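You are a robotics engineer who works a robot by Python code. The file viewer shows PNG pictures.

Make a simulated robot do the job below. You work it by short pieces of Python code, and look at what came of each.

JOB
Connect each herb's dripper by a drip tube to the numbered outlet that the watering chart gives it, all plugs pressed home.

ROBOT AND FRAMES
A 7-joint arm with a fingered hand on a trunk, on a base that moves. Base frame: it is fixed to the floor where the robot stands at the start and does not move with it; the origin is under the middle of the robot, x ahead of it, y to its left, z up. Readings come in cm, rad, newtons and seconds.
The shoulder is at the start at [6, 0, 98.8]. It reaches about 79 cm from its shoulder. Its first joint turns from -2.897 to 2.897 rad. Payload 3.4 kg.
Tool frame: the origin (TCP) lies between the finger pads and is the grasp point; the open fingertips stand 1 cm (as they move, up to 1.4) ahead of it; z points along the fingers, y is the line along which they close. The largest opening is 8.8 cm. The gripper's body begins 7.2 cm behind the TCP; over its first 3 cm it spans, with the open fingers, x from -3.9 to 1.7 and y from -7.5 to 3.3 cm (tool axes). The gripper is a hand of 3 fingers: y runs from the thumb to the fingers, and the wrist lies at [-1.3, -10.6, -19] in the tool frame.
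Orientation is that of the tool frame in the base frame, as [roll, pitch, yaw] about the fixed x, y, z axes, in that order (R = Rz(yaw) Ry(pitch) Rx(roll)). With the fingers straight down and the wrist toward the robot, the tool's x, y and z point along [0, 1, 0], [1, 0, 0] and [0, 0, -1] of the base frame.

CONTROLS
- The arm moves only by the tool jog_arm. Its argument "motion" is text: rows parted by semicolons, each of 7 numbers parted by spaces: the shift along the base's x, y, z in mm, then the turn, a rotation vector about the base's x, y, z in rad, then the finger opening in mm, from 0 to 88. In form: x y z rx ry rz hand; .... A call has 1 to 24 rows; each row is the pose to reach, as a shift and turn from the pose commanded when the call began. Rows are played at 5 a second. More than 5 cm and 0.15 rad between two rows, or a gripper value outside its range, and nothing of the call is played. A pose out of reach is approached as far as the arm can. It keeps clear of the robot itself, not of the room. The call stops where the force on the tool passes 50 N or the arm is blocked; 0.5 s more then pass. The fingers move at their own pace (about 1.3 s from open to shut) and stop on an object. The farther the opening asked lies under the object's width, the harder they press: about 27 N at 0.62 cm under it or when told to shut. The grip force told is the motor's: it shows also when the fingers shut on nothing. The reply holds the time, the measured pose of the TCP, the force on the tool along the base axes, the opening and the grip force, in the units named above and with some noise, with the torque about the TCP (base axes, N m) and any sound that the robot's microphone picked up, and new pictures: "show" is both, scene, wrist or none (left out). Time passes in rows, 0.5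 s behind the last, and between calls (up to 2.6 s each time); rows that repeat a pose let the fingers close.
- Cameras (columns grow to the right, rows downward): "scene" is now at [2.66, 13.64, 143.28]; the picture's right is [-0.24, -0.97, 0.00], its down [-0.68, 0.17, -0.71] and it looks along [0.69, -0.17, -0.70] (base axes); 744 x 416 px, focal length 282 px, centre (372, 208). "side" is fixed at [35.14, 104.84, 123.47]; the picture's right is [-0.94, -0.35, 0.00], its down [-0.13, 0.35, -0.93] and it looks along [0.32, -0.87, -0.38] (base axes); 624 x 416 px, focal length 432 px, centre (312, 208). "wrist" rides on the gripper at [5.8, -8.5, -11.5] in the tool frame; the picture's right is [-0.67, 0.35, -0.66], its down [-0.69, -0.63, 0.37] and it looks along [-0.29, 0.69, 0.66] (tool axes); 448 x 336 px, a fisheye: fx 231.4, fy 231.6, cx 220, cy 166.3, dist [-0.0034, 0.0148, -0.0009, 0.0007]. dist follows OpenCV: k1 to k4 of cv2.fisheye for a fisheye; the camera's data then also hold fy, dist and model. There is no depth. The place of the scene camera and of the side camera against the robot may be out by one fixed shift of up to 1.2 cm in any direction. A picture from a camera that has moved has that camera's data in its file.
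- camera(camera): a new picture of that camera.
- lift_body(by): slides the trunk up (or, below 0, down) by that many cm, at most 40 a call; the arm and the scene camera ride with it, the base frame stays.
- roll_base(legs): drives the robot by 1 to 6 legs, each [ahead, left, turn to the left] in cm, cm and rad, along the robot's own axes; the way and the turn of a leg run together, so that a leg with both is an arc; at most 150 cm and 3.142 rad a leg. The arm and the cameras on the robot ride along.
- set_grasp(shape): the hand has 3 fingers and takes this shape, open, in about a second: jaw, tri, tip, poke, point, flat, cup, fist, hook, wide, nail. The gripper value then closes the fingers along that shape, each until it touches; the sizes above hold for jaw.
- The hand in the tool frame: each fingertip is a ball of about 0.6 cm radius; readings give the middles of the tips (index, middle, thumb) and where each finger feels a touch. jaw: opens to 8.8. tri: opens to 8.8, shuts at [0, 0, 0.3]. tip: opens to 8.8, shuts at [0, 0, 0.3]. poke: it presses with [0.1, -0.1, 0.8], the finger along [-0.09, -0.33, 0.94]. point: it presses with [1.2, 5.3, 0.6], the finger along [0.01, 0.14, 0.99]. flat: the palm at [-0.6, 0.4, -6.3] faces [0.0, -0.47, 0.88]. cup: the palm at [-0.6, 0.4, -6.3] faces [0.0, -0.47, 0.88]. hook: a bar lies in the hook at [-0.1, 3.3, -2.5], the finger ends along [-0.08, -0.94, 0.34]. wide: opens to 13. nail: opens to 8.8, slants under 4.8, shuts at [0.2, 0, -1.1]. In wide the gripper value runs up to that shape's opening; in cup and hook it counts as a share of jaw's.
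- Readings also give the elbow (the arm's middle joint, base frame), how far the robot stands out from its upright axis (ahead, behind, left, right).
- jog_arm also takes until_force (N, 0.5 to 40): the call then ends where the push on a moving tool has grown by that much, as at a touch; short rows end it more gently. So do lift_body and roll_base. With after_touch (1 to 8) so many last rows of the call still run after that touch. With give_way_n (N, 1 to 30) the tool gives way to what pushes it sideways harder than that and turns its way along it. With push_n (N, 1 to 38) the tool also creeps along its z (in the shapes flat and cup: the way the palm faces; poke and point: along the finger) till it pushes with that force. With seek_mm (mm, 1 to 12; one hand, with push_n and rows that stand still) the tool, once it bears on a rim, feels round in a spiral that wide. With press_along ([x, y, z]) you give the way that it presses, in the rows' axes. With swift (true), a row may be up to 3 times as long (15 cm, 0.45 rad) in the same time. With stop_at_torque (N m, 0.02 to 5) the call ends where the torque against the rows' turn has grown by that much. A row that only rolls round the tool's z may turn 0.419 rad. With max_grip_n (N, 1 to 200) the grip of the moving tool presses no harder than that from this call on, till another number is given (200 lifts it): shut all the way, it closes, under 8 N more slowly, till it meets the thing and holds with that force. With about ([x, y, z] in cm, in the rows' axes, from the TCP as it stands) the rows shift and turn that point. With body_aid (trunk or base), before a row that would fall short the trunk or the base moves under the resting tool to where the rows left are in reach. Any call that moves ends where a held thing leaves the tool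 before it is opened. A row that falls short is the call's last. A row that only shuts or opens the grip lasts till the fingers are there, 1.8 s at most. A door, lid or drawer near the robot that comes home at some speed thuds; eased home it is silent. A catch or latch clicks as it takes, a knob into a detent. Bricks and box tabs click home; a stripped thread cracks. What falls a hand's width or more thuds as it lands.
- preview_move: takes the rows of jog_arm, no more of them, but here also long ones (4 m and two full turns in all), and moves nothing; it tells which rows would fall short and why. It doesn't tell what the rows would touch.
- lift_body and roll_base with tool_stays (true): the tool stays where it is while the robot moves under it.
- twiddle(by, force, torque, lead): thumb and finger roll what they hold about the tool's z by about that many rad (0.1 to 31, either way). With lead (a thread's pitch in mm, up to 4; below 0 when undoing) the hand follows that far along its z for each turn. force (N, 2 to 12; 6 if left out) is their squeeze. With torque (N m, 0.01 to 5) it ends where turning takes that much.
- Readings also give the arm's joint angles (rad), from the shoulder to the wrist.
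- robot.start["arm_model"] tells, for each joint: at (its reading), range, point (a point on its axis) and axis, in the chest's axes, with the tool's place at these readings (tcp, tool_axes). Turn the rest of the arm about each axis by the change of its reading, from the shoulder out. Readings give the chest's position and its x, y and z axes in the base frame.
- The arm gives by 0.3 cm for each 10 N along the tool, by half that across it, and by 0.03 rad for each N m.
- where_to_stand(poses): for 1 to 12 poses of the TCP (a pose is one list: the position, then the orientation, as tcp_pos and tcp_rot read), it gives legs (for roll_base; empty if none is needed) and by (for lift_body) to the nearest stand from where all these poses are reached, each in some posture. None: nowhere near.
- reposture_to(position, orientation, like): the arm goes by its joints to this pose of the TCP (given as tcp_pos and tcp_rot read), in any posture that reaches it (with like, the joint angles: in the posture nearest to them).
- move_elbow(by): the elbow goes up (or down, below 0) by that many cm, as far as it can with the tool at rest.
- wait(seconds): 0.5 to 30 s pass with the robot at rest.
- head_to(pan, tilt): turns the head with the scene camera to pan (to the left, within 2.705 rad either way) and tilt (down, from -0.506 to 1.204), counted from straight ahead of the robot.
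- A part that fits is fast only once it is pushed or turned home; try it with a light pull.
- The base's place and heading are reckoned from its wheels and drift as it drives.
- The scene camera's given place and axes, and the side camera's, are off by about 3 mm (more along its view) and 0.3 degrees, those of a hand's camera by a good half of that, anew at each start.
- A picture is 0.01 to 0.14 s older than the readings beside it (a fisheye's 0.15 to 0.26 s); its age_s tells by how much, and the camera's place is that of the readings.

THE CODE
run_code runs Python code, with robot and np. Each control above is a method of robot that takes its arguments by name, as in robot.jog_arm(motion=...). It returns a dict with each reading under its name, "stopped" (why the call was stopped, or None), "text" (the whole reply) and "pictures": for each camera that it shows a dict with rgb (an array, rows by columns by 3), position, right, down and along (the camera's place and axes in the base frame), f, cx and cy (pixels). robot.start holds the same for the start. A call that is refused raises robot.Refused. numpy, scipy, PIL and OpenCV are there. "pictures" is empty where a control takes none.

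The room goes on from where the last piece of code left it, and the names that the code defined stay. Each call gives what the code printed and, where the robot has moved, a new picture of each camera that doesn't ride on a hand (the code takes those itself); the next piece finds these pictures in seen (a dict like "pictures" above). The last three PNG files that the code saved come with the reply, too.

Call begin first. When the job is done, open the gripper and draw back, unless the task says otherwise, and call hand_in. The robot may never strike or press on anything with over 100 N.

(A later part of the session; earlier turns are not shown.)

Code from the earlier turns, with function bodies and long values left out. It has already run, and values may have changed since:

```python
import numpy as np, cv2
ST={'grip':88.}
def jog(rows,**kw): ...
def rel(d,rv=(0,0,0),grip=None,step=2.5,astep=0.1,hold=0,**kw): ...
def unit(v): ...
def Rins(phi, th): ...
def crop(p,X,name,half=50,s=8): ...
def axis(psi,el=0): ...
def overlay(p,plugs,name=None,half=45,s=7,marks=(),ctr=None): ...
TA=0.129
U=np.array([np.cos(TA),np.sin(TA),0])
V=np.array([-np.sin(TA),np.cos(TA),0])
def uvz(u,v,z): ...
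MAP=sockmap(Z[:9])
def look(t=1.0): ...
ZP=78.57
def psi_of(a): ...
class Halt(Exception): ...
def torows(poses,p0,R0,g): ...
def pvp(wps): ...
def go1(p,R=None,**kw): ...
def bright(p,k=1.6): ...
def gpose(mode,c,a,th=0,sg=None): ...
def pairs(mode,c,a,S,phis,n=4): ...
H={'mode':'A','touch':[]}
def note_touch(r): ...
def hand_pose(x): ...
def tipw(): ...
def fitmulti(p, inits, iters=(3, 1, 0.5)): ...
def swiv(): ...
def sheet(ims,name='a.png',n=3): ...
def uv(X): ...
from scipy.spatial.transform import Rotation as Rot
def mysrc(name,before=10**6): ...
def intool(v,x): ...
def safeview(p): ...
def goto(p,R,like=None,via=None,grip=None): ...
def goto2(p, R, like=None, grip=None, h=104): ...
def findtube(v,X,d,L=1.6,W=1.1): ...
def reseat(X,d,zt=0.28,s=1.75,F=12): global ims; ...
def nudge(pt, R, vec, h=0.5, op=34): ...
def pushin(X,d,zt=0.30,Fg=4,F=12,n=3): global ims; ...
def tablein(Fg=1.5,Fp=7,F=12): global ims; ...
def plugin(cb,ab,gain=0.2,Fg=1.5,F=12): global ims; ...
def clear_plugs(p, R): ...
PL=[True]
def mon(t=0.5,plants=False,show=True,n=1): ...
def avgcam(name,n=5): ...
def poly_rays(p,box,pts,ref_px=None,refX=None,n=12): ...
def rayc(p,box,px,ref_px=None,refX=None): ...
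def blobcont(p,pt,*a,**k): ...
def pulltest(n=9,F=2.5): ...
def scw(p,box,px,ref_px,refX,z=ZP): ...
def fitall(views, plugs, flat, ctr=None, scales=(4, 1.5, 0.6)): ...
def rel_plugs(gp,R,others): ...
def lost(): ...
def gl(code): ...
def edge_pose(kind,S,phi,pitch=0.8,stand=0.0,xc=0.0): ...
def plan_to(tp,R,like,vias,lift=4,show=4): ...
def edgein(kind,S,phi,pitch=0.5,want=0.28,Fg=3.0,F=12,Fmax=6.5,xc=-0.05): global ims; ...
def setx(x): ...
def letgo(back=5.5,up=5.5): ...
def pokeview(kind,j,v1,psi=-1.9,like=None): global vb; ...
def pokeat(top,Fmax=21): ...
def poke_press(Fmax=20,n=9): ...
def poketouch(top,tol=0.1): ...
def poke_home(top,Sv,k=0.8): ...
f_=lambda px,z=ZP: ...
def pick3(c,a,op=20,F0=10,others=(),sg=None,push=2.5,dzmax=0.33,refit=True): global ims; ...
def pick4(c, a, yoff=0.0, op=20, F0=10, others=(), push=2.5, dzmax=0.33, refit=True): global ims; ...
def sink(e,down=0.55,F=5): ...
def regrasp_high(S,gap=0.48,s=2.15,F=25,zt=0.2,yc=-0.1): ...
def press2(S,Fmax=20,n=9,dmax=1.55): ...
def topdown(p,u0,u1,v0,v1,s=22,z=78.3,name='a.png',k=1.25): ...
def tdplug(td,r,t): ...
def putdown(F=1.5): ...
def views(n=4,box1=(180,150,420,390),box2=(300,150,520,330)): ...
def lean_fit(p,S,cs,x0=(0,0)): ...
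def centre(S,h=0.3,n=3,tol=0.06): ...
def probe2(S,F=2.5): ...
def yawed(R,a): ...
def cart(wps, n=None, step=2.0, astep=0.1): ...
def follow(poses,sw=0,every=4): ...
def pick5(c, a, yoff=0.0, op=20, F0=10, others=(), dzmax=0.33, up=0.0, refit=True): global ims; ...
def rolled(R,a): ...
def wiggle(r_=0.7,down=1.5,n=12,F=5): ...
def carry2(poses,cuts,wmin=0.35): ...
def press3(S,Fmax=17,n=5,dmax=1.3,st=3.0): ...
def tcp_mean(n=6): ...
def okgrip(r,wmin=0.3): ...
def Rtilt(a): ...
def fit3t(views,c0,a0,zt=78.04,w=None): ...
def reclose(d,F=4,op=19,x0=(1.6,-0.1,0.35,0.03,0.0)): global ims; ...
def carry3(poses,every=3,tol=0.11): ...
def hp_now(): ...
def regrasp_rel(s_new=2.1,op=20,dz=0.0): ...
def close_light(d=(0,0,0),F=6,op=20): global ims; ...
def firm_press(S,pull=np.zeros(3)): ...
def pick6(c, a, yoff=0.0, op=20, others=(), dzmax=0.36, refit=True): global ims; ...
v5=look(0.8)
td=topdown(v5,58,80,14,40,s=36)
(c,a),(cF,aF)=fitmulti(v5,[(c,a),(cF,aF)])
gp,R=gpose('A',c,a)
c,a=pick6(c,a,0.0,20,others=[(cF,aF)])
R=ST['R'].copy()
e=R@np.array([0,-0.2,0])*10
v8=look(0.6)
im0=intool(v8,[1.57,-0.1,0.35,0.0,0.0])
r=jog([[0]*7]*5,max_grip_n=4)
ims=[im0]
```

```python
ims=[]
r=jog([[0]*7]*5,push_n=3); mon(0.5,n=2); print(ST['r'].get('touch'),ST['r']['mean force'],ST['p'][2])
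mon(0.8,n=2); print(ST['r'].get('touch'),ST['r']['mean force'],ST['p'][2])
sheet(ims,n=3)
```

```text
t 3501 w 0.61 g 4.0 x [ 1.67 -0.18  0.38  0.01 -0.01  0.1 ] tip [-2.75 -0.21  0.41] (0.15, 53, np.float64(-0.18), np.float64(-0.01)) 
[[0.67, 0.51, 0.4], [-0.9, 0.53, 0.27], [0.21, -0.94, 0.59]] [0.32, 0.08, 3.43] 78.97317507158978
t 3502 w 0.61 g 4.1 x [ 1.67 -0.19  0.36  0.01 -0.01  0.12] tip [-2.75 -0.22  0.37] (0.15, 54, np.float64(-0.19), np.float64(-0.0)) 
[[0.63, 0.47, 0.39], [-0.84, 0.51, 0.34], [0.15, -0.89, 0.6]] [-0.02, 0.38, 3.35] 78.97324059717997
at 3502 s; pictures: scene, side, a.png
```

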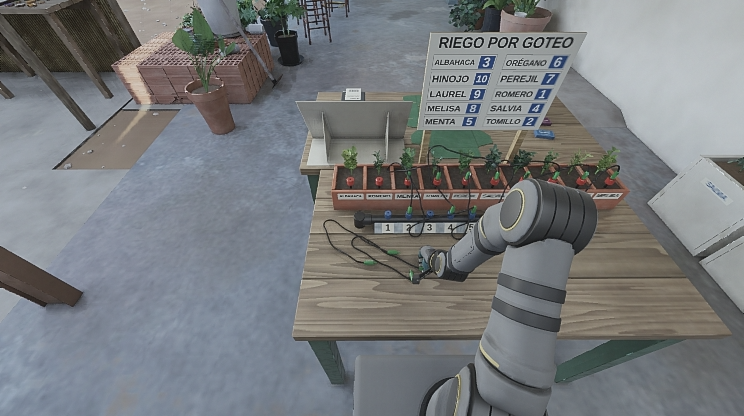

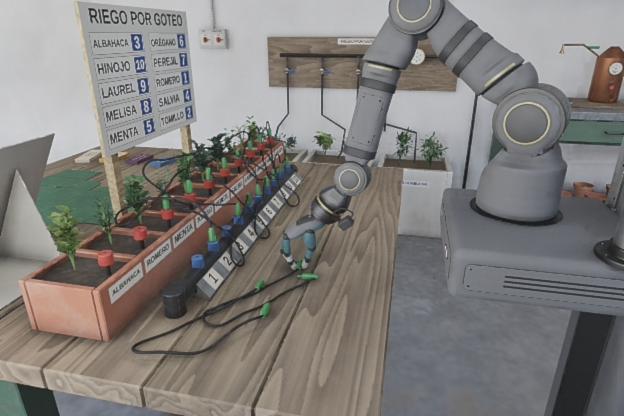

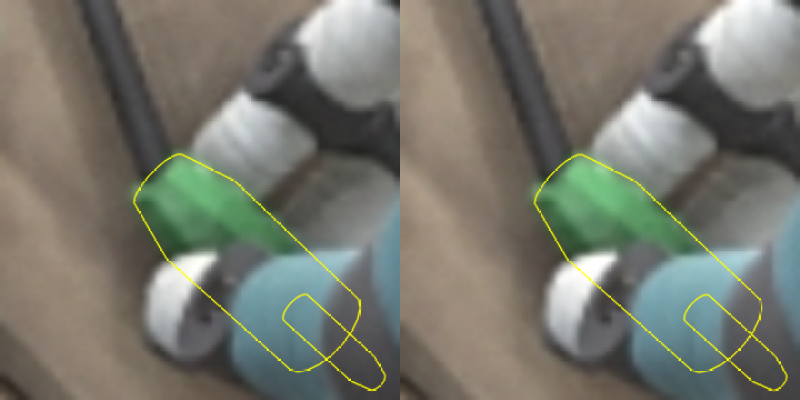

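```python
ims=[]
r=jog([[0]*7]*4,max_grip_n=10,push_n=3); mon(0.5,n=2); print(ST['r'].get('touch'),ST['r']['mean force'],ST['p'][2])
def ins_pose2(S,phi,up=0.0,back=0.0,lo=-0.2,tilt=None):
    a=H['a']; th=float(np.clip(np.arcsin(a[2]) if tilt is None else -tilt,lo,0.25))
    R=Rins(TA+phi,th)@Rot.from_rotvec([0,0,np.clip(a[1],-0.05,0.05)*0.7]).as_matrix()
    return S+[0,0,up]-axis(TA+phi)*back-R@H['tip'],R,th
Sr1=MAP['r'][1]-0.25*V-0.05*U
h0,t0=hp_now(); p0=ST['p'].copy(); pe,Re,the=ins_pose2(Sr1,0.3,1.2)
print(uv(p0),h0,t0,uv(pe))
wps=[(p0,h0,t0),(p0+[0,0,1.5],h0,t0),(uvz(70,25,85),1.1,1.0),(uvz(74,30,90),0.55,0.4),(uvz(82,33,94.5),TA+0.3,0.05),(pe-axis(TA+0.3)*2.5+[0,0,1.0],TA+0.3,the),(pe,TA+0.3,the)]
poses=cart(wps,step=3.3,astep=0.135); print(len(poses)); follow(poses,every=2)
print(pvp([(p_,Rins(h_,t_)) for p_,h_,t_ in wps[1:]]))
sheet(ims,n=3); print(mysrc('_runposes'))
```

```text
t 3504 w 0.55 g 10.3 x [ 1.69 -0.17  0.42  0.   -0.02  0.14] tip [-2.77 -0.19  0.48] (0.17, 53, np.float64(-0.17), np.float64(-0.02)) 
[[0.48, 0.55, 0.24], [-0.82, 0.59, 0.5], [0.14, -0.8, 0.45]] [-0.36, -0.02, 3.42] 78.96247715302694
[68.47 21.9  78.96] 1.8148120854519478 1.5718039380972126 [94.91 34.52 94.46]
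23
0 [68.47 21.9  80.46] [ 0.1   0.69  0.    2.24 -0.32 -0.44  0.11] m 0.33 jump 0.37 wd 31.5
2 [68.91 22.78 81.76] [ 0.1   0.65  0.    2.25 -0.34 -0.44  0.39] m 0.31 jump 0.13 wd 31.1
4 [69.35 23.67 83.06] [ 0.09  0.63  0.    2.29 -0.29 -0.5   0.61] m 0.27 jump 0.10 wd 30.1
6 [69.78 24.56 84.35] [ 0.06  0.61  0.    2.35 -0.16 -0.61  0.76] m 0.22 jump 0.07 wd 28.8
8 [70.57 25.71 85.71] [-0.    0.62  0.    2.39 -0.01 -0.75  0.91] m 0.18 jump 0.08 wd 27.7
10 [71.71 27.14 87.14] [-0.11  0.65 -0.    2.4   0.17 -0.91  1.05] m 0.17 jump 0.09 wd 27.5
12 [72.86 28.57 88.57] [-0.24  0.71 -0.    2.37  0.39 -1.07  1.18] m 0.19 jump 0.12 wd 28.1
14 [74. 30. 90.] [-0.39  0.79 -0.    2.3   0.66 -1.21  1.28] m 0.27 jump 0.13 wd 30.1
16 [79.33 32.   93.  ] [-0.43  0.89 -0.    2.05  0.77 -1.3   1.33] m 0.51 jump 0.05 wd 35.7
18 [84.63 33.2  94.74] [-0.42  1.   -0.    1.8   0.8  -1.29  1.3 ] m 0.72 jump 0.05 wd 41.1
20 [89.89 33.59 95.22] [-0.38  1.09 -0.    1.55  0.8  -1.18  1.2 ] m 0.82 jump 0.05 wd 45.7
22 [94.91 34.52 94.46] [-0.36  1.25  0.    1.23  0.83 -1.07  1.09] m 0.81 jump 0.06 wd 50.7
every row is in reach
None
at 3504 s; pictures: scene, side, a.png
```

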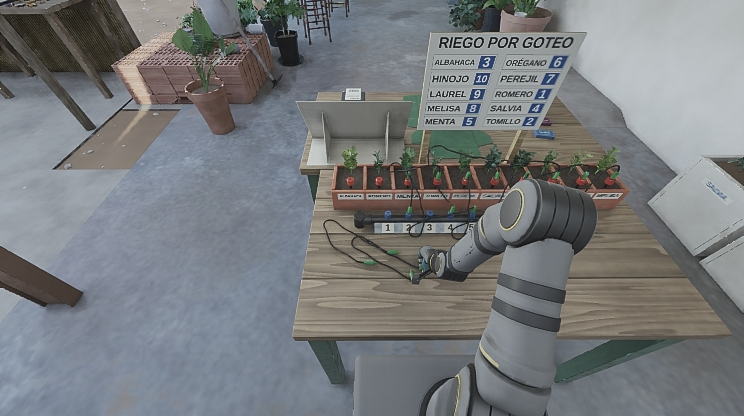

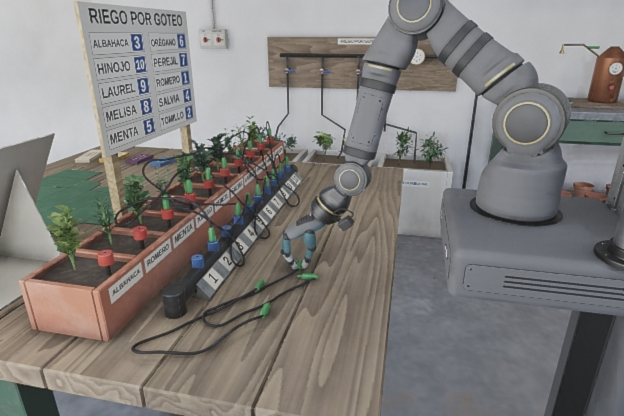

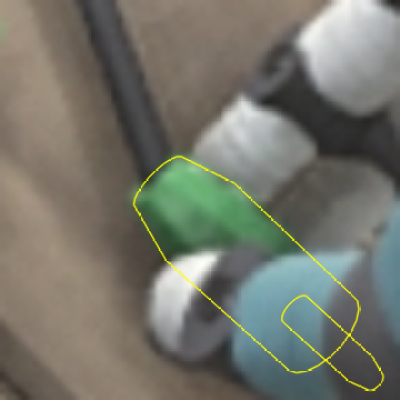

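```python
ims=[]
r=jog([[0]*7]*6,push_n=6); mon(0.5,n=2); print(ST['r'].get('touch'),ST['r']['mean force'],ST['p'][2])
r=rel([0,0,1.5],step=0.5); mon(0.5,n=2); lost(); print(ST['r'].get('touch'),ST['r']['mean force'],ST['p'][2])
mon(1.5,n=2); print(ST['r'].get('touch'))
sheet(ims,n=3)
```

```text
t 3506 w 0.58 g 11.0 x [ 1.69 -0.17  0.43  0.01 -0.02  0.19] tip [-2.77 -0.19  0.47] (0.21, 53, np.float64(-0.17), np.float64(-0.02)) 
[[0.54, 0.54, 0.24], [-0.75, 0.59, 0.53], [0.13, -0.89, 0.51]] [0.01, -0.81, 5.62] 78.9571352662535
t 3508 w 0.54 g 10.0 x [ 1.65 -0.14  0.48  0.03 -0.02  0.14] tip [-2.73 -0.21  0.54] (0.14, 58, np.float64(-0.14), np.float64(0.01)) 
[[0.49, 0.56, 0.37], [-0.93, 0.49, 0.48], [0.12, -0.74, 0.29]] [0.31, 0.27, -0.35] 80.29643879097097
t 3510 w 0.52 g 10.5 x [ 1.67 -0.12  0.5   0.02 -0.04  0.14] tip [-2.75 -0.18  0.6 ] (0.22, 55, np.float64(-0.12), np.float64(0.01)) 
[[0.48, 0.51, 0.48], [-0.88, 0.54, 0.41], [0.08, -0.75, 0.29]]
at 3511 s; pictures: scene, side, a.png
```

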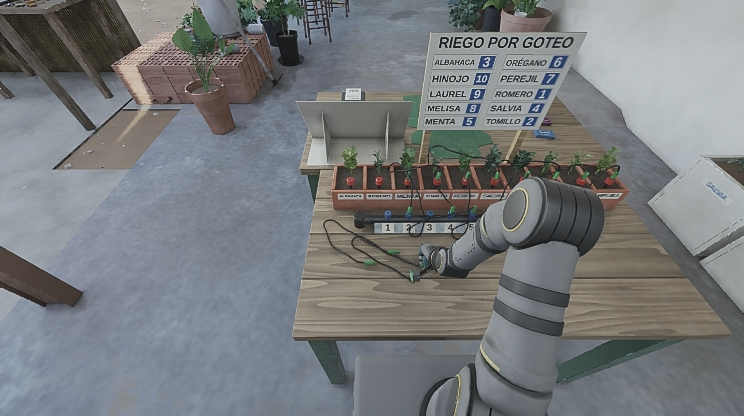

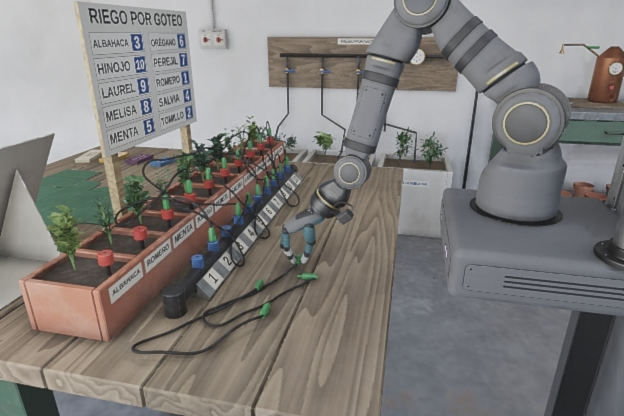

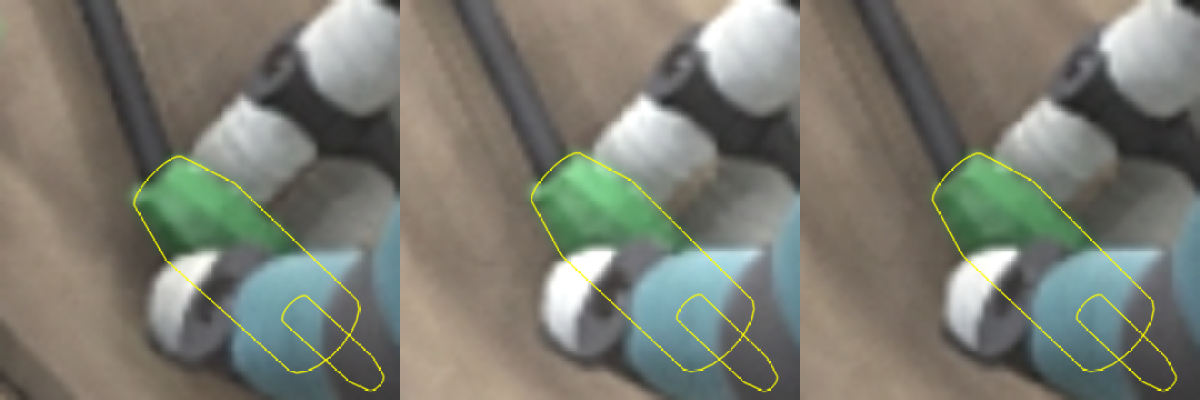

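```python
def regrip_table(push=2.0,F=9,op=18,s_goal=1.6):
    # held plug, fingers down: set down, open, centre, close with a push, lift a little, measure
    global ims
    R=ST['R'].copy(); x=H['x'][:5].copy()
    h=ST['p'][2]-79.2
    rows=[[0,0,-h*10,0,0,0,0]]*(2 if h>0.1 else 0); z0=-max(h,0)*10 if h>0.1 else 0
    jog(rows+[[0,0,z0-0.6*(i+1),0,0,0,0] for i in range(10)],until_force=1.2)
    jog([[0,0,0.8,0,0,0,op]]*3); v=look(0.5)
    c_,a_=hand_pose(x); c0=v['tp']+v['tR']@c_; c0[2]=ZP; a0=unit((v['tR']@a_)*[1,1,0])
    c1,a1=fitmulti(v,[(c0,a0)],iters=(3,2,1,0.5))[0]
    ims.append(overlay(bright(v,1.4),[(c1,a1)],half=36,s=5,ctr=v['tp']+v['tR']@[0.6,0,0.3]))
    if np.linalg.norm(c1-c0)>0.7 or a1@a0<0.93: sheet(ims); raise Halt('plug moved')
    gp,R1=gpose('A',c1,a1,sg=s_goal-0.12); d=(gp-ST['p'])*10; rv=Rot.from_matrix(R1@ST['R'].T).as_rotvec()
    n=int(np.linalg.norm(rv)/0.12)+1
    jog([[d[0]*(i+1)/n,d[1]*(i+1)/n,0.5,*(rv*(i+1)/n),op] for i in range(n)]+[[d[0],d[1],0.5-0.5*(i+1),*rv,op] for i in range(10)],until_force=1.5)
    r=jog([[0]*7]*5,max_grip_n=F,**({'push_n':push} if push else {})); print('shut',r['width'],r['grip_force'],r.get('touch'),r['stopped'])
    H.update(mode='A',touch=[],x=np.array([s_goal,-0.1,0.3,0.02,0.0]),snap=False)
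    r=rel([0,0,0.8],step=0.4); note_touch(r); mon(0.5,n=2,show=False); z1=H['x'][2]; lost(); mon(1.0,n=2); print('    ',ST['r'].get('touch'))
    return z1,H['x'][2]
ims=[]
for push in (2.0,2.5,1.5):
    z1,z2=regrip_table(push)
    if 0.2<=z2<=0.38 and abs(z2-z1)<0.05 and 1.35<H['x'][0]<1.78: print('good'); break
sheet(ims,n=4)
```

```text
multi [([65.45, 28.7], -1.32)] 0.24
shut 0.61 9.2 [[0.65, 0.58, 0.37], [-0.9, 0.47, 0.31], [-0.04, -0.81, 0.47]] None
t 3521 w 0.60 g 9.2 x [ 1.5  -0.04  0.48  0.06  0.    0.31] tip [-2.57 -0.19  0.47] (0.15, 60, np.float64(-0.05), np.float64(0.06)) 
t 3522 w 0.60 g 8.8 x [ 1.5  -0.03  0.49  0.06  0.01  0.38] tip [-2.57 -0.19  0.45] (0.16, 60, np.float64(-0.03), np.float64(0.07)) 
     [[0.4, 0.58, 0.35], [-0.9, 0.45, 0.29], [-0.12, -0.56, 0.33]]
multi [([65.13, 28.75], -1.4)] 0.2
shut 0.84 9.6 [[0.53, 0.53, 0.35], [-0.92, 0.54, 0.35], [0.21, -0.76, 0.33]] None
t 3533 w 0.83 g 8.8 x [ 1.38 -0.09  0.46  0.03  0.    0.14] tip [-2.46 -0.17  0.45] (0.13, 58, np.float64(-0.09), np.float64(0.02)) 
t 3534 w 0.83 g 8.9 x [ 1.36 -0.1   0.44  0.04  0.01  0.19] tip [-2.44 -0.2   0.41] (0.13, 56, np.float64(-0.1), np.float64(0.04)) 
     [[0.48, 0.5, 0.28], [-0.91, 0.44, 0.32], [-0.02, -0.67, 0.21]]
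multi [([65.02, 28.67], -1.39)] 0.18
shut 0.89 9.2 [[0.43, 0.61, 0.43], [-0.91, 0.57, 0.23], [0.03, -0.68, 0.14]] None
t 3544 w 0.90 g 9.2 x [ 1.4  -0.09  0.41  0.02  0.02  0.14] tip [-2.48 -0.13  0.36] (0.14, 57, np.float64(-0.1), np.float64(-0.01)) 
t 3546 w 0.90 g 9.5 x [ 1.4  -0.09  0.41  0.02  0.03  0.16] tip [-2.47 -0.14  0.35] (0.09, 56, np.float64(-0.1), np.float64(0.0)) 
     [[0.55, 0.49, 0.28], [-0.95, 0.46, 0.29], [0.02, -0.67, 0.21]]
at 3546 s; pictures: scene, side, a.png
```

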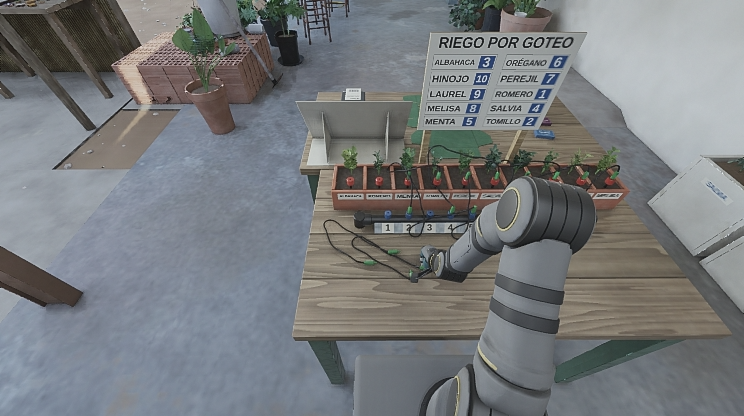

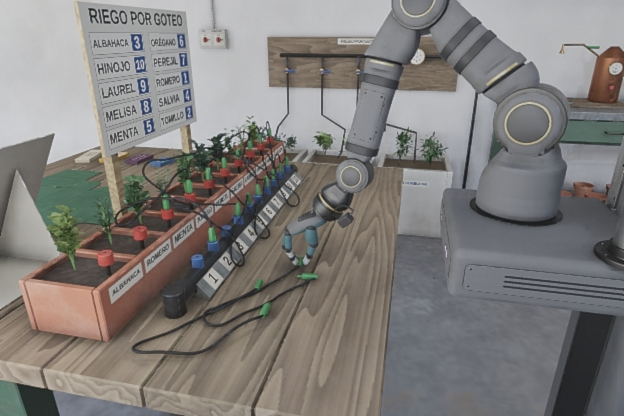

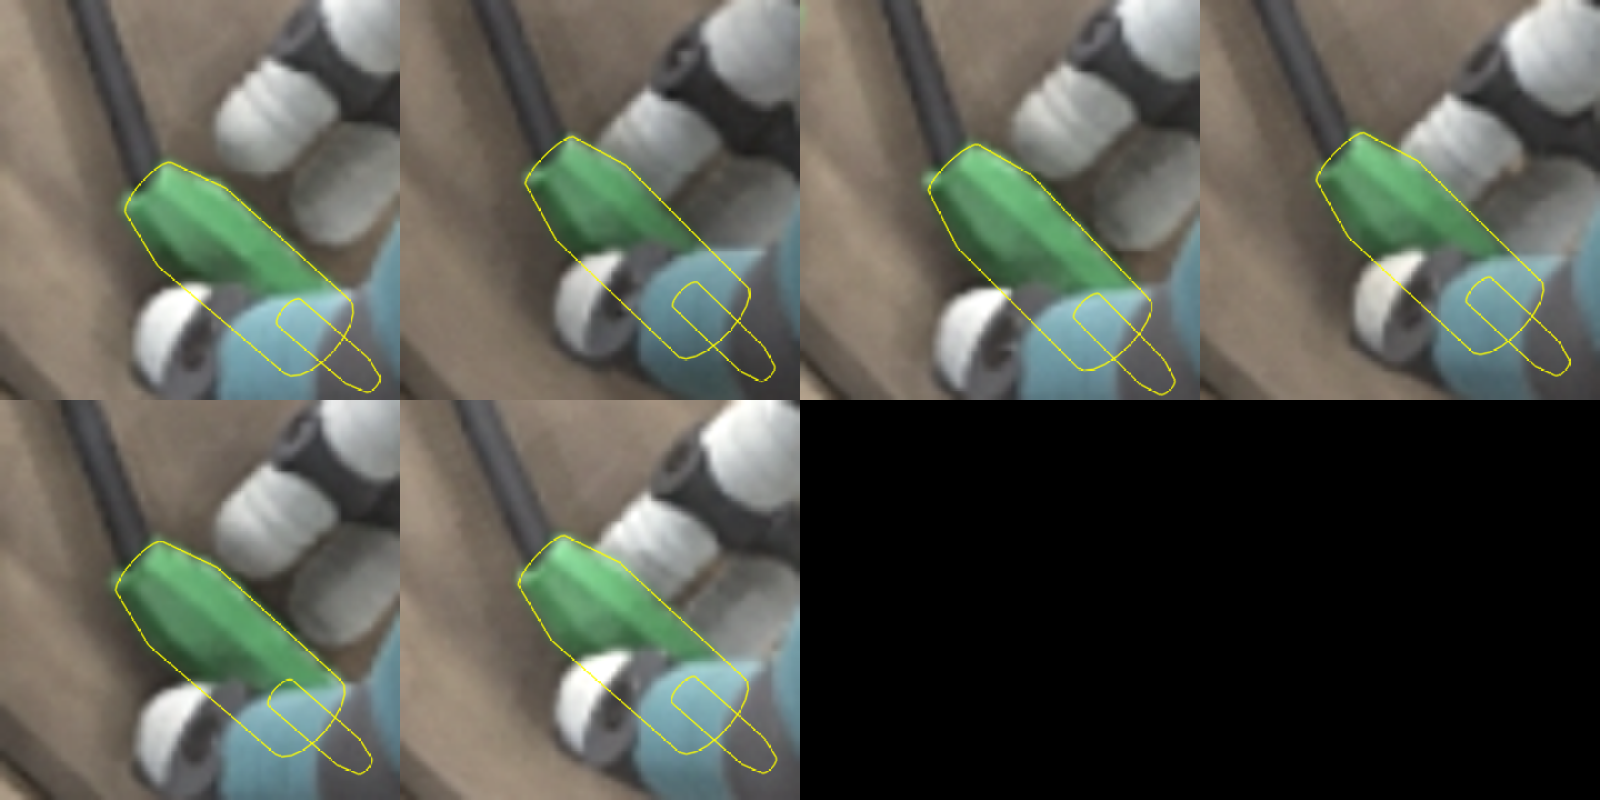

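```python
ims=[]; mon(0.5,n=2); print(ST['r'].get('touch')); xk=H['x'][:5].copy()
assert H['x'][2]<0.47
h0,t0=hp_now(); p0=ST['p'].copy(); pe,Re,the=ins_pose2(Sr1,0.3,1.2,tilt=0.1)
wps=[(p0,h0,t0),(uvz(70.5,25,85),1.1,1.0),(uvz(75,30,90),0.55,0.4),(uvz(82,33,94.5),TA+0.3,0.05),(pe-axis(TA+0.3)*2.5+[0,0,1.0],TA+0.3,the),(pe,TA+0.3,the)]
poses=cart(wps,step=3.3,astep=0.135); print(len(poses))
r=jog(torows(poses,ST['p'],ST['R'],0)); print(r['stopped'],r['width'],r.get('touch'),r['time_s'])
PL[0]=True; mon(0.5); lost(); p=ST['w']; print(ST['r'].get('touch'),uv(tipw()-Sr1))
ims.append(intool(p,xk)); ims.append(overlay(bright(p,1.3),[],half=70,s=4,ctr=MAP['r'][1]+[0,0,2],marks=[MAP['r'][1]]))
sheet(ims,n=4)
```

```text
t 3547 w 0.90 g 9.7 x [ 1.4  -0.08  0.43  0.01  0.02  0.16] tip [-2.48 -0.11  0.38] (0.11, 57, np.float64(-0.08), np.float64(-0.01)) 
[[0.48, 0.51, 0.34], [-0.95, 0.53, 0.3], [-0.06, -0.63, 0.24]]
22
None 0.72 [[0.54, 0.48, 0.33], [-0.86, 0.48, 0.35], [-0.04, -0.7, 0.31]] 3551.7
t 3552 w 0.72 g 8.8 x [ 1.41 -0.09  0.55  0.    0.08 -0.04] tip [-2.48 -0.1   0.35] (0.23, 58, np.float64(-0.08), np.float64(-0.0)) 
[[0.49, 0.56, 0.25], [-0.96, 0.53, 0.35], [0.0, -0.67, 0.37]] [0.01 0.01 0.79]
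at 3552 s; pictures: scene, side, a.png
```

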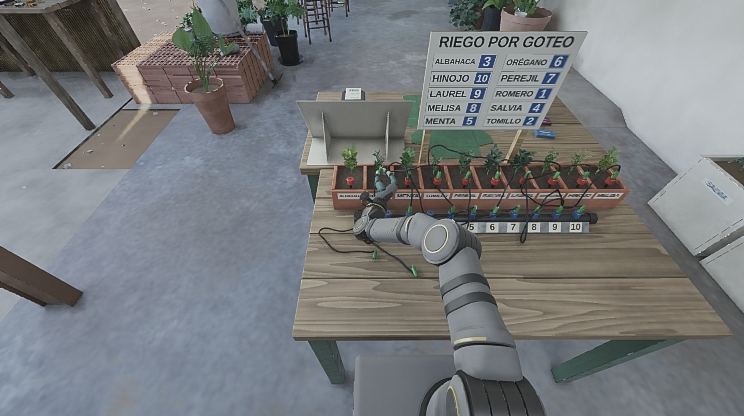

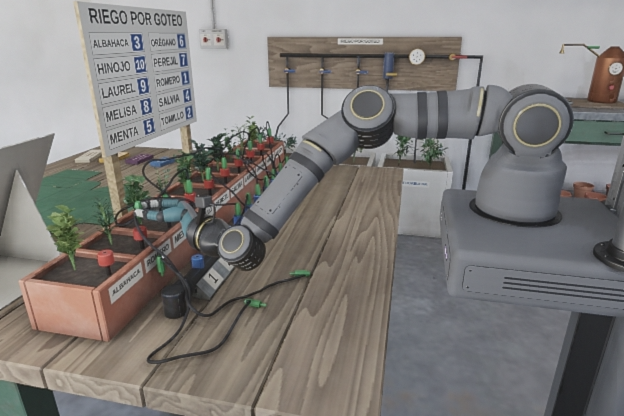

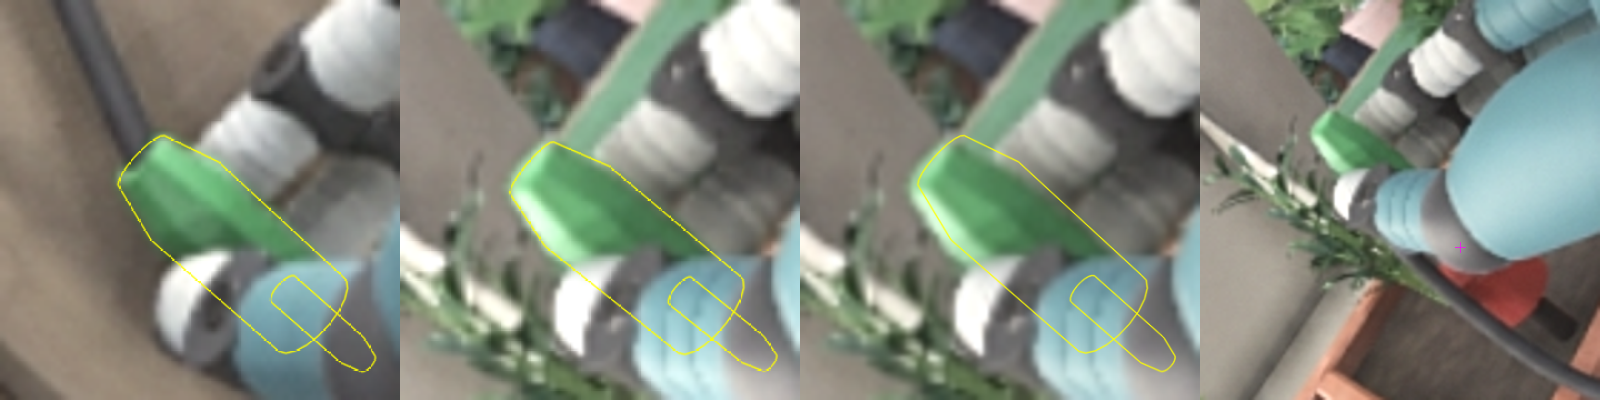

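```python
S=Sr1.copy(); H['snap']=False; ims=[]
r=jog([[0,0,-2.5,0,0,0,0],[0,0,-5,0,0,0,0]]+[[0,0,-5-0.9*(i+1),0,0,0,0] for i in range(11)],until_force=2.5); p=look(0.5); print(r['stopped'],ST['r']['mean force'],ST['r']['width'],ST['r'].get('touch'),uv(tipw()-S))
ims.append(intool(p,H['x'][:5]))
s=avgcam('side',4); crop(s,S+[0,0,1.5],'c.png',24,20); sheet(ims)
```

```text
stopped in row 13: the force on the tool changed by as much as was asked; the commanded pose now lies on the row's line, as far along as the tool got [-0.2, 0.24, 0.96] 0.69 [[0.54, 0.47, 0.29], [-0.83, 0.5, 0.3], [0.09, -0.7, 0.3]] [ 0.06 -0.04 -0.06]
at 3556 s; pictures: scene, side, c.png, a.png
```

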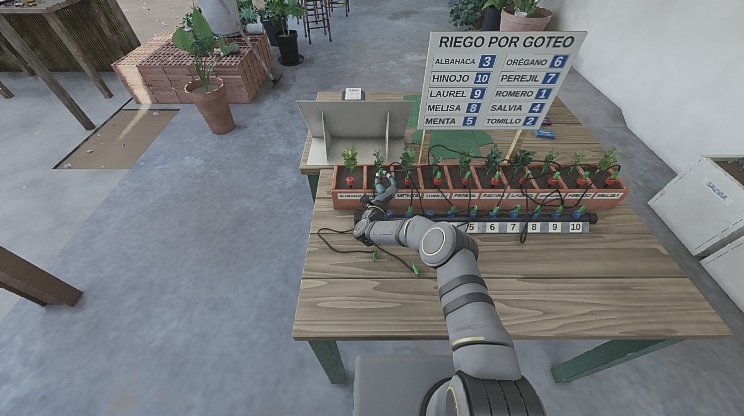

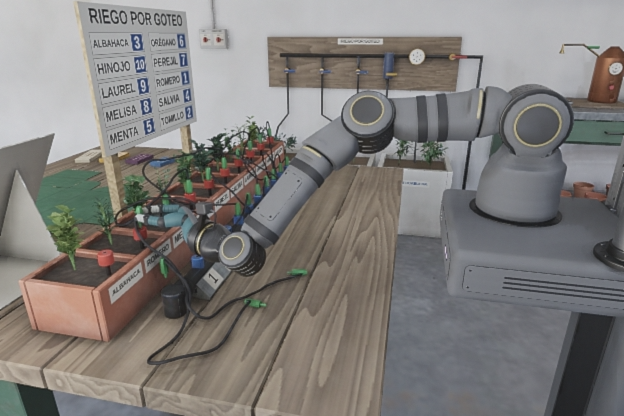

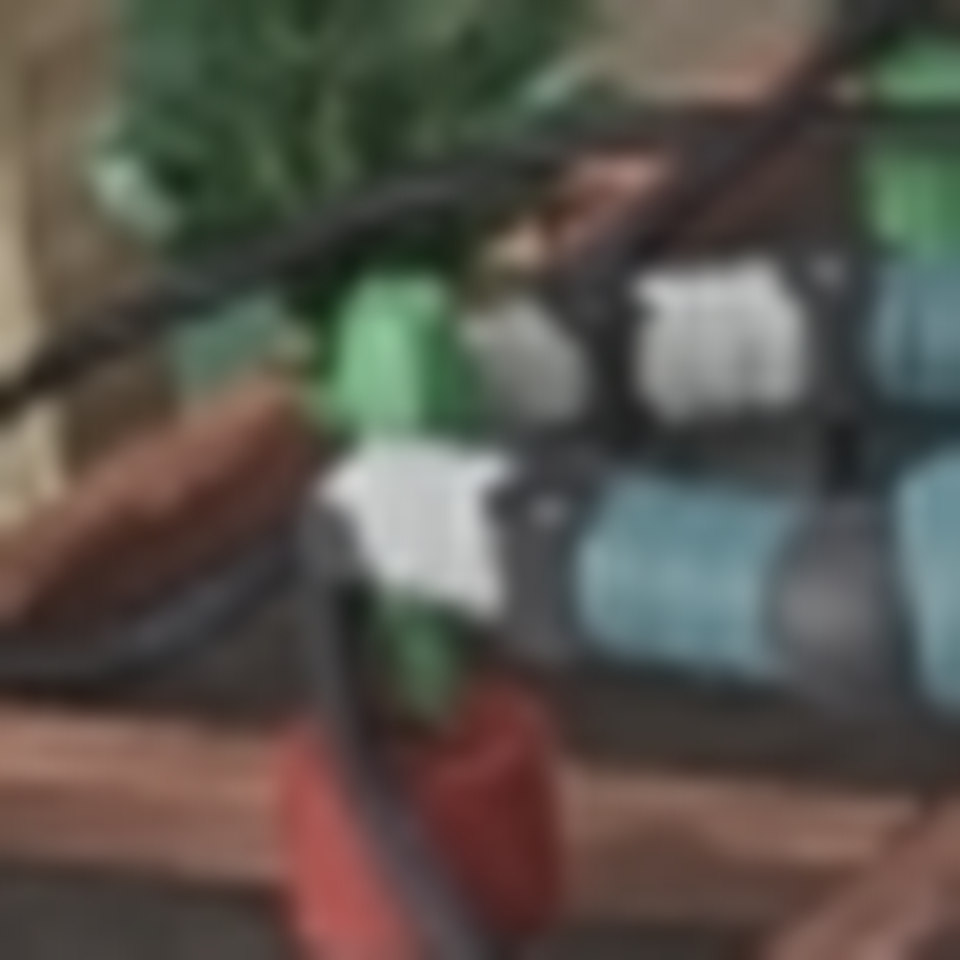

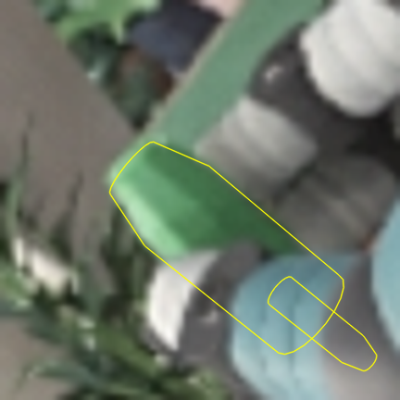

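```python
ims=[]
r=jog([[0,0,0.6,0,0,0,0],[*(U[:2]*1.7),0.6,0,0,0,0]]+[[*(U[:2]*1.7),0.6-0.8*(i+1),0,0,0,0] for i in range(12)],until_force=2.5); p=look(0.5); print(r['stopped'],ST['r']['mean force'],ST['r']['width'],ST['r'].get('touch'),uv(tipw()-S))
ims.append(intool(p,H['x'][:5]))
s=avgcam('side',4); crop(s,S+[0,0,1.5],'c.png',24,20); sheet(ims)
```

```text
stopped in row 6: the force on the tool changed by as much as was asked; the commanded pose now lies on the row's line, as far along as the tool got [-0.34, -0.17, 2.0] 0.69 [[0.56, 0.49, 0.28], [-0.88, 0.48, 0.32], [0.04, -0.76, 0.38]] [ 0.18  0.07 -0.15]
at 3558 s; pictures: scene, side, c.png, a.png
```

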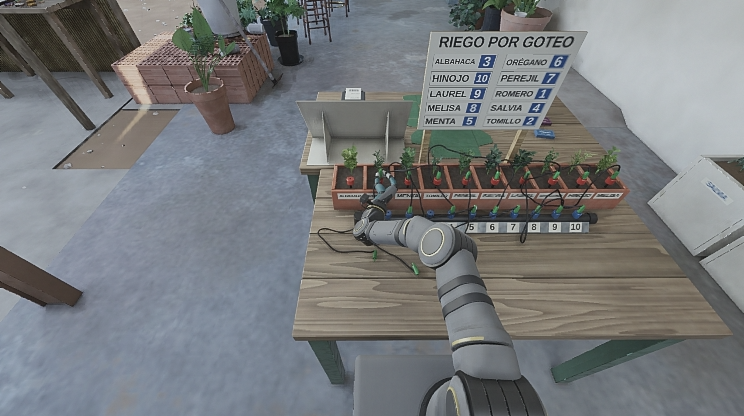

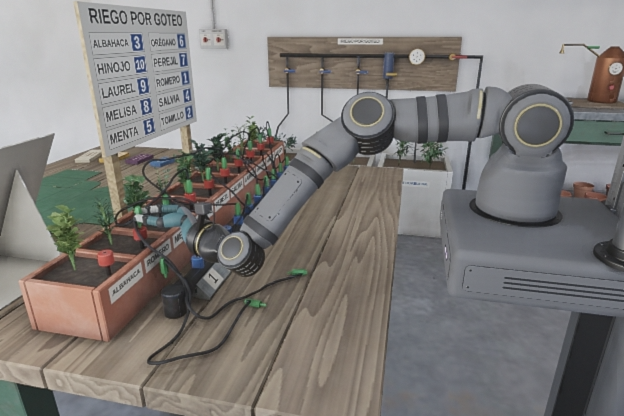

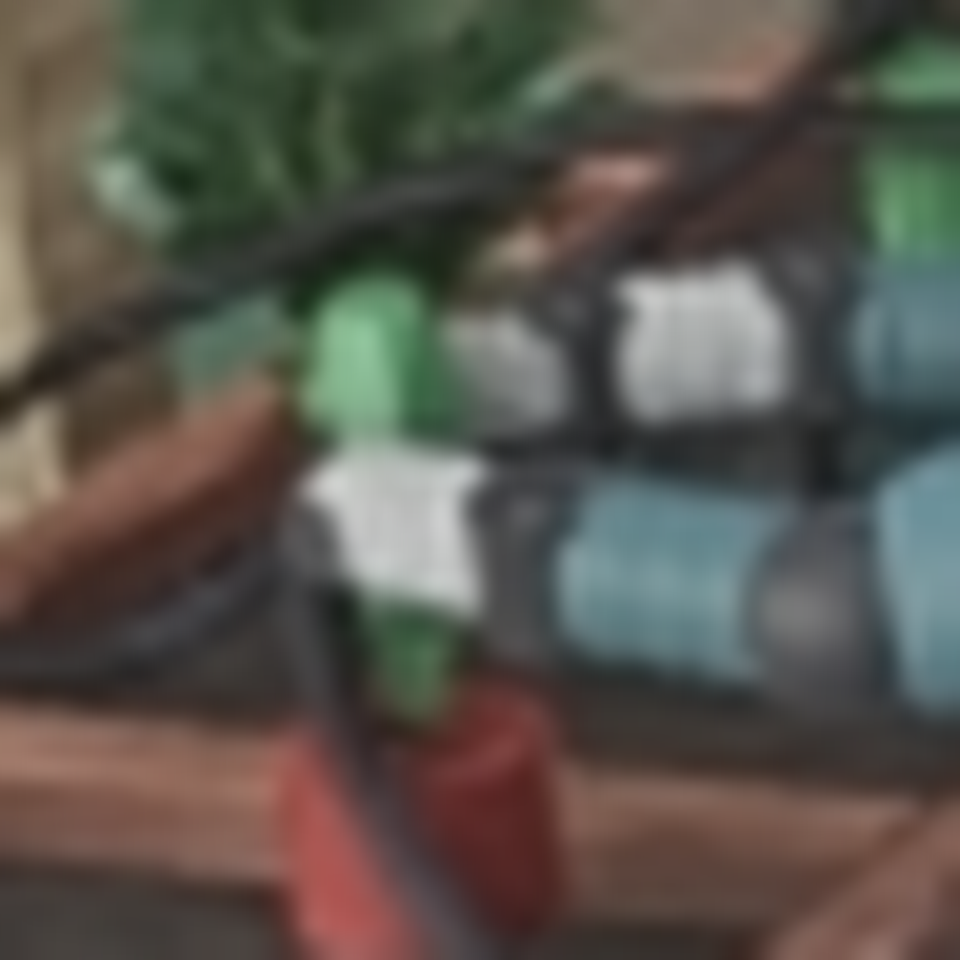

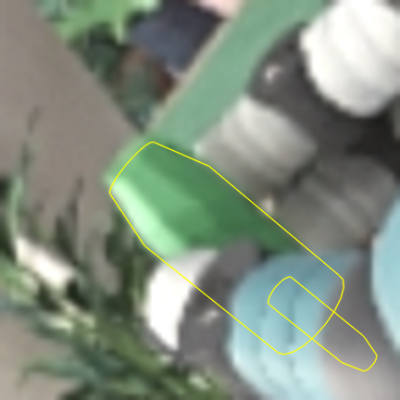

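```python
def hop(e,F=2.5,up=0.2,down=0.9):
    e=np.array(e)*10
    r=jog([[0,0,up*10,0,0,0,0],[e[0],e[1],up*10,0,0,0,0],[e[0],e[1],up*10,0,0,0,0]]+[[e[0],e[1],up*10-0.8*(i+1),0,0,0,0] for i in range(int(down/0.08))],until_force=F); p=look(0.5)
    dpt=(S-tipw())[2]; print('hop',r['stopped'] is not None,ST['r']['mean force'],ST['r']['width'],uv(tipw()-S)); return dpt,p
ims=[]
dpt,p=hop(V*0.2+U*0.03)
if dpt<0.3:
    dpt,p=hop(-V*0.42)
ims.append(intool(p,H['x'][:5])); print(ST['r'].get('touch'))
s=avgcam('side',3); crop(s,S+[0,0,1.5],'c.png',24,20); sheet(ims)
sc=avgcam('scene',3); crop(sc,S+[0,0,1.5],'b.png',20,24)
```

```text
hop True [-0.67, 0.34, 0.68] 0.68 [ 0.2   0.28 -0.42]
[[0.51, 0.51, 0.26], [-0.89, 0.42, 0.32], [-0.03, -0.66, 0.31]]
at 3562 s; pictures: scene, side, c.png, a.png, b.png
```

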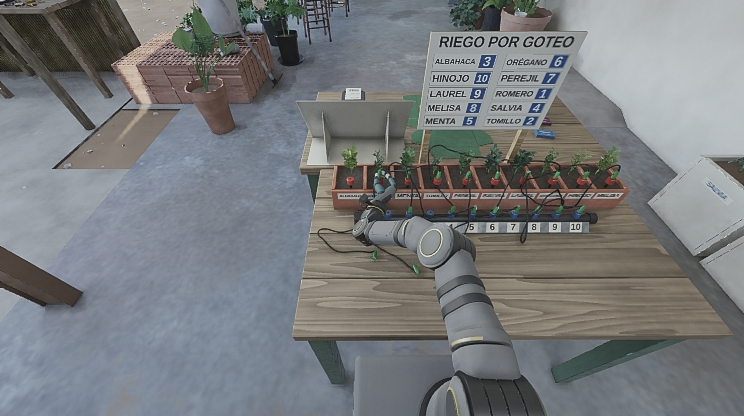

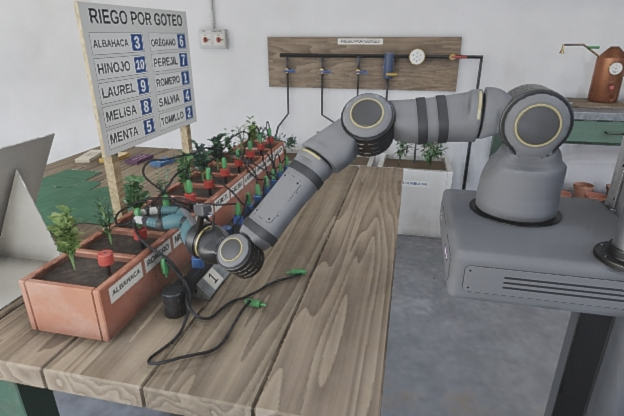

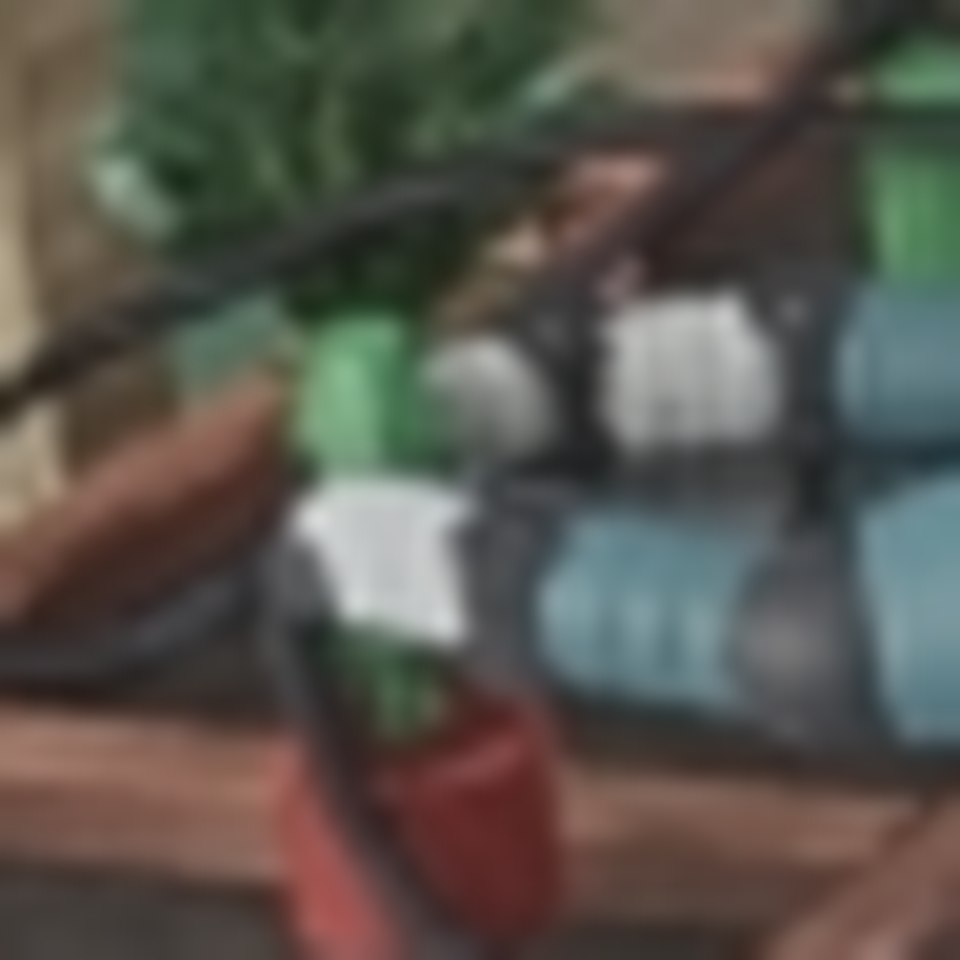

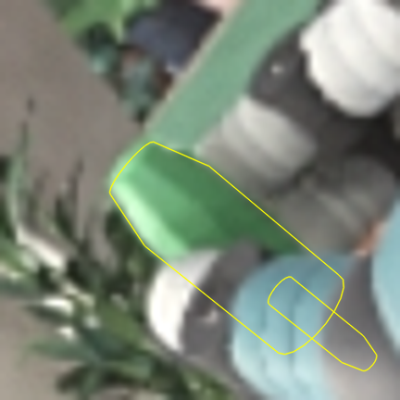

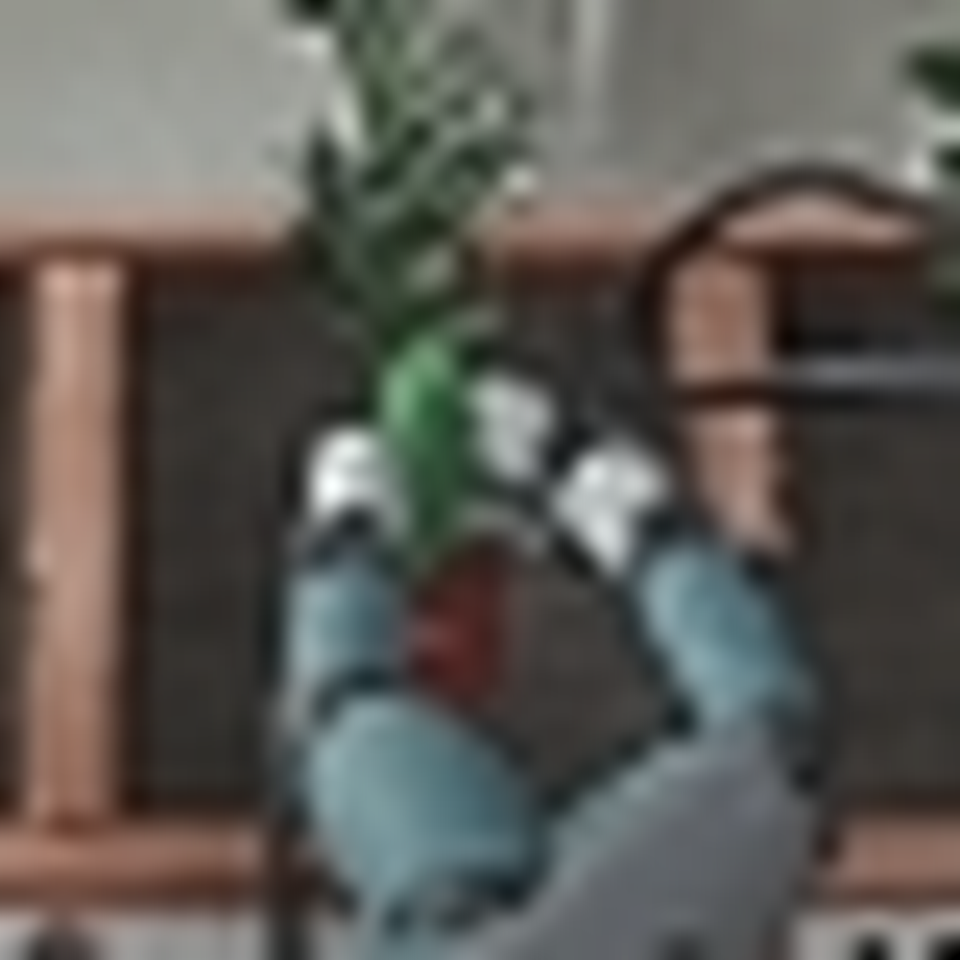

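```python
ims=[]
p=sink(-U*0.08,0.7,5.5); mon(0.5,n=2); print(ST['r'].get('touch'),ST['r']['mean force'],uv(tipw()-S))
s=avgcam('side',4); crop(s,S+[0,0,1.5],'c.png',24,20); sheet(ims)
for n in ['regrasp_rel','close_light','firm_press','letgo','checkhome']:
    print(mysrc(n)); print('-----')
```

```text
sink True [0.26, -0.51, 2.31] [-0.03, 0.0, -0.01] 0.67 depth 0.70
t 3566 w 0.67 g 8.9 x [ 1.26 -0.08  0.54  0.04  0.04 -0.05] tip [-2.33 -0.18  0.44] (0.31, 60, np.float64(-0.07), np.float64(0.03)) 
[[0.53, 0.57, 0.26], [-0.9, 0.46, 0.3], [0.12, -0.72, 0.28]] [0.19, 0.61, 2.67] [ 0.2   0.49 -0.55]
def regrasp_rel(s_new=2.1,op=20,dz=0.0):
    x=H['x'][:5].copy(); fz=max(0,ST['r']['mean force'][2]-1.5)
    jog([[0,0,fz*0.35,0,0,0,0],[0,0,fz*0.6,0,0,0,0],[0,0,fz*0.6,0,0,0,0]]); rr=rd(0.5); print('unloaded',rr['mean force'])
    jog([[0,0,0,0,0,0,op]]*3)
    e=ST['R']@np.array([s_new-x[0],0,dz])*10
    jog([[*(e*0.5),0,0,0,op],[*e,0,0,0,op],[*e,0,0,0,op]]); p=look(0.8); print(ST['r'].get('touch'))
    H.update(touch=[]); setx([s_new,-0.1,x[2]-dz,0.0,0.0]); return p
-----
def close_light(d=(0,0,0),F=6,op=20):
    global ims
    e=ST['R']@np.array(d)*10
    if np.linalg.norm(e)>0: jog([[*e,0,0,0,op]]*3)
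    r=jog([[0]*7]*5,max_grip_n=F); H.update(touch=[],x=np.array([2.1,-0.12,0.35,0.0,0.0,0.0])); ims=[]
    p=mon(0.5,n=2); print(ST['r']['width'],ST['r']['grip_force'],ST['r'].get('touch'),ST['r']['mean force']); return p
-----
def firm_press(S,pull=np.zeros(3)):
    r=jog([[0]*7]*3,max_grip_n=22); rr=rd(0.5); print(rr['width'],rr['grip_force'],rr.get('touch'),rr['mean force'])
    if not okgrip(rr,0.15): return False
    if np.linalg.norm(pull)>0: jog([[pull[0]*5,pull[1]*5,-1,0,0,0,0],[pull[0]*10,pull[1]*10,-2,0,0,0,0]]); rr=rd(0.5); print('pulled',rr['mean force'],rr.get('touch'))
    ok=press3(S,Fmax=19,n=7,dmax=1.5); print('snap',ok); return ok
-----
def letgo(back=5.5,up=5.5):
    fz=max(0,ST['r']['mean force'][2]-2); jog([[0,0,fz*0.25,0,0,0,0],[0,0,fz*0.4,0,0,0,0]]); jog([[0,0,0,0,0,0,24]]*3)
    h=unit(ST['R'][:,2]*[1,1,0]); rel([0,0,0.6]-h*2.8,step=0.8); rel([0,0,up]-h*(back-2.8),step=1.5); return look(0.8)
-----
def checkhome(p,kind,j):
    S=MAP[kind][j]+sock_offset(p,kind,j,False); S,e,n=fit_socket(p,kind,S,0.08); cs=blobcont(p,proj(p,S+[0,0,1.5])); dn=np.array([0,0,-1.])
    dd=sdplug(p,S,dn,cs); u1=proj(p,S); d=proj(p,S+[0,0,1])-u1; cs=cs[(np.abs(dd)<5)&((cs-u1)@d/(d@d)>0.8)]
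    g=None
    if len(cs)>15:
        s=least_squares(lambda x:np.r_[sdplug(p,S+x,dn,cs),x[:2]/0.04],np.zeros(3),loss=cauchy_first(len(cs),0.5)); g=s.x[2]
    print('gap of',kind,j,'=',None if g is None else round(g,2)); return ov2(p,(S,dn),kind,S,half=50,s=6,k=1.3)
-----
at 3566 s; pictures: scene, side, c.png, a.png
```

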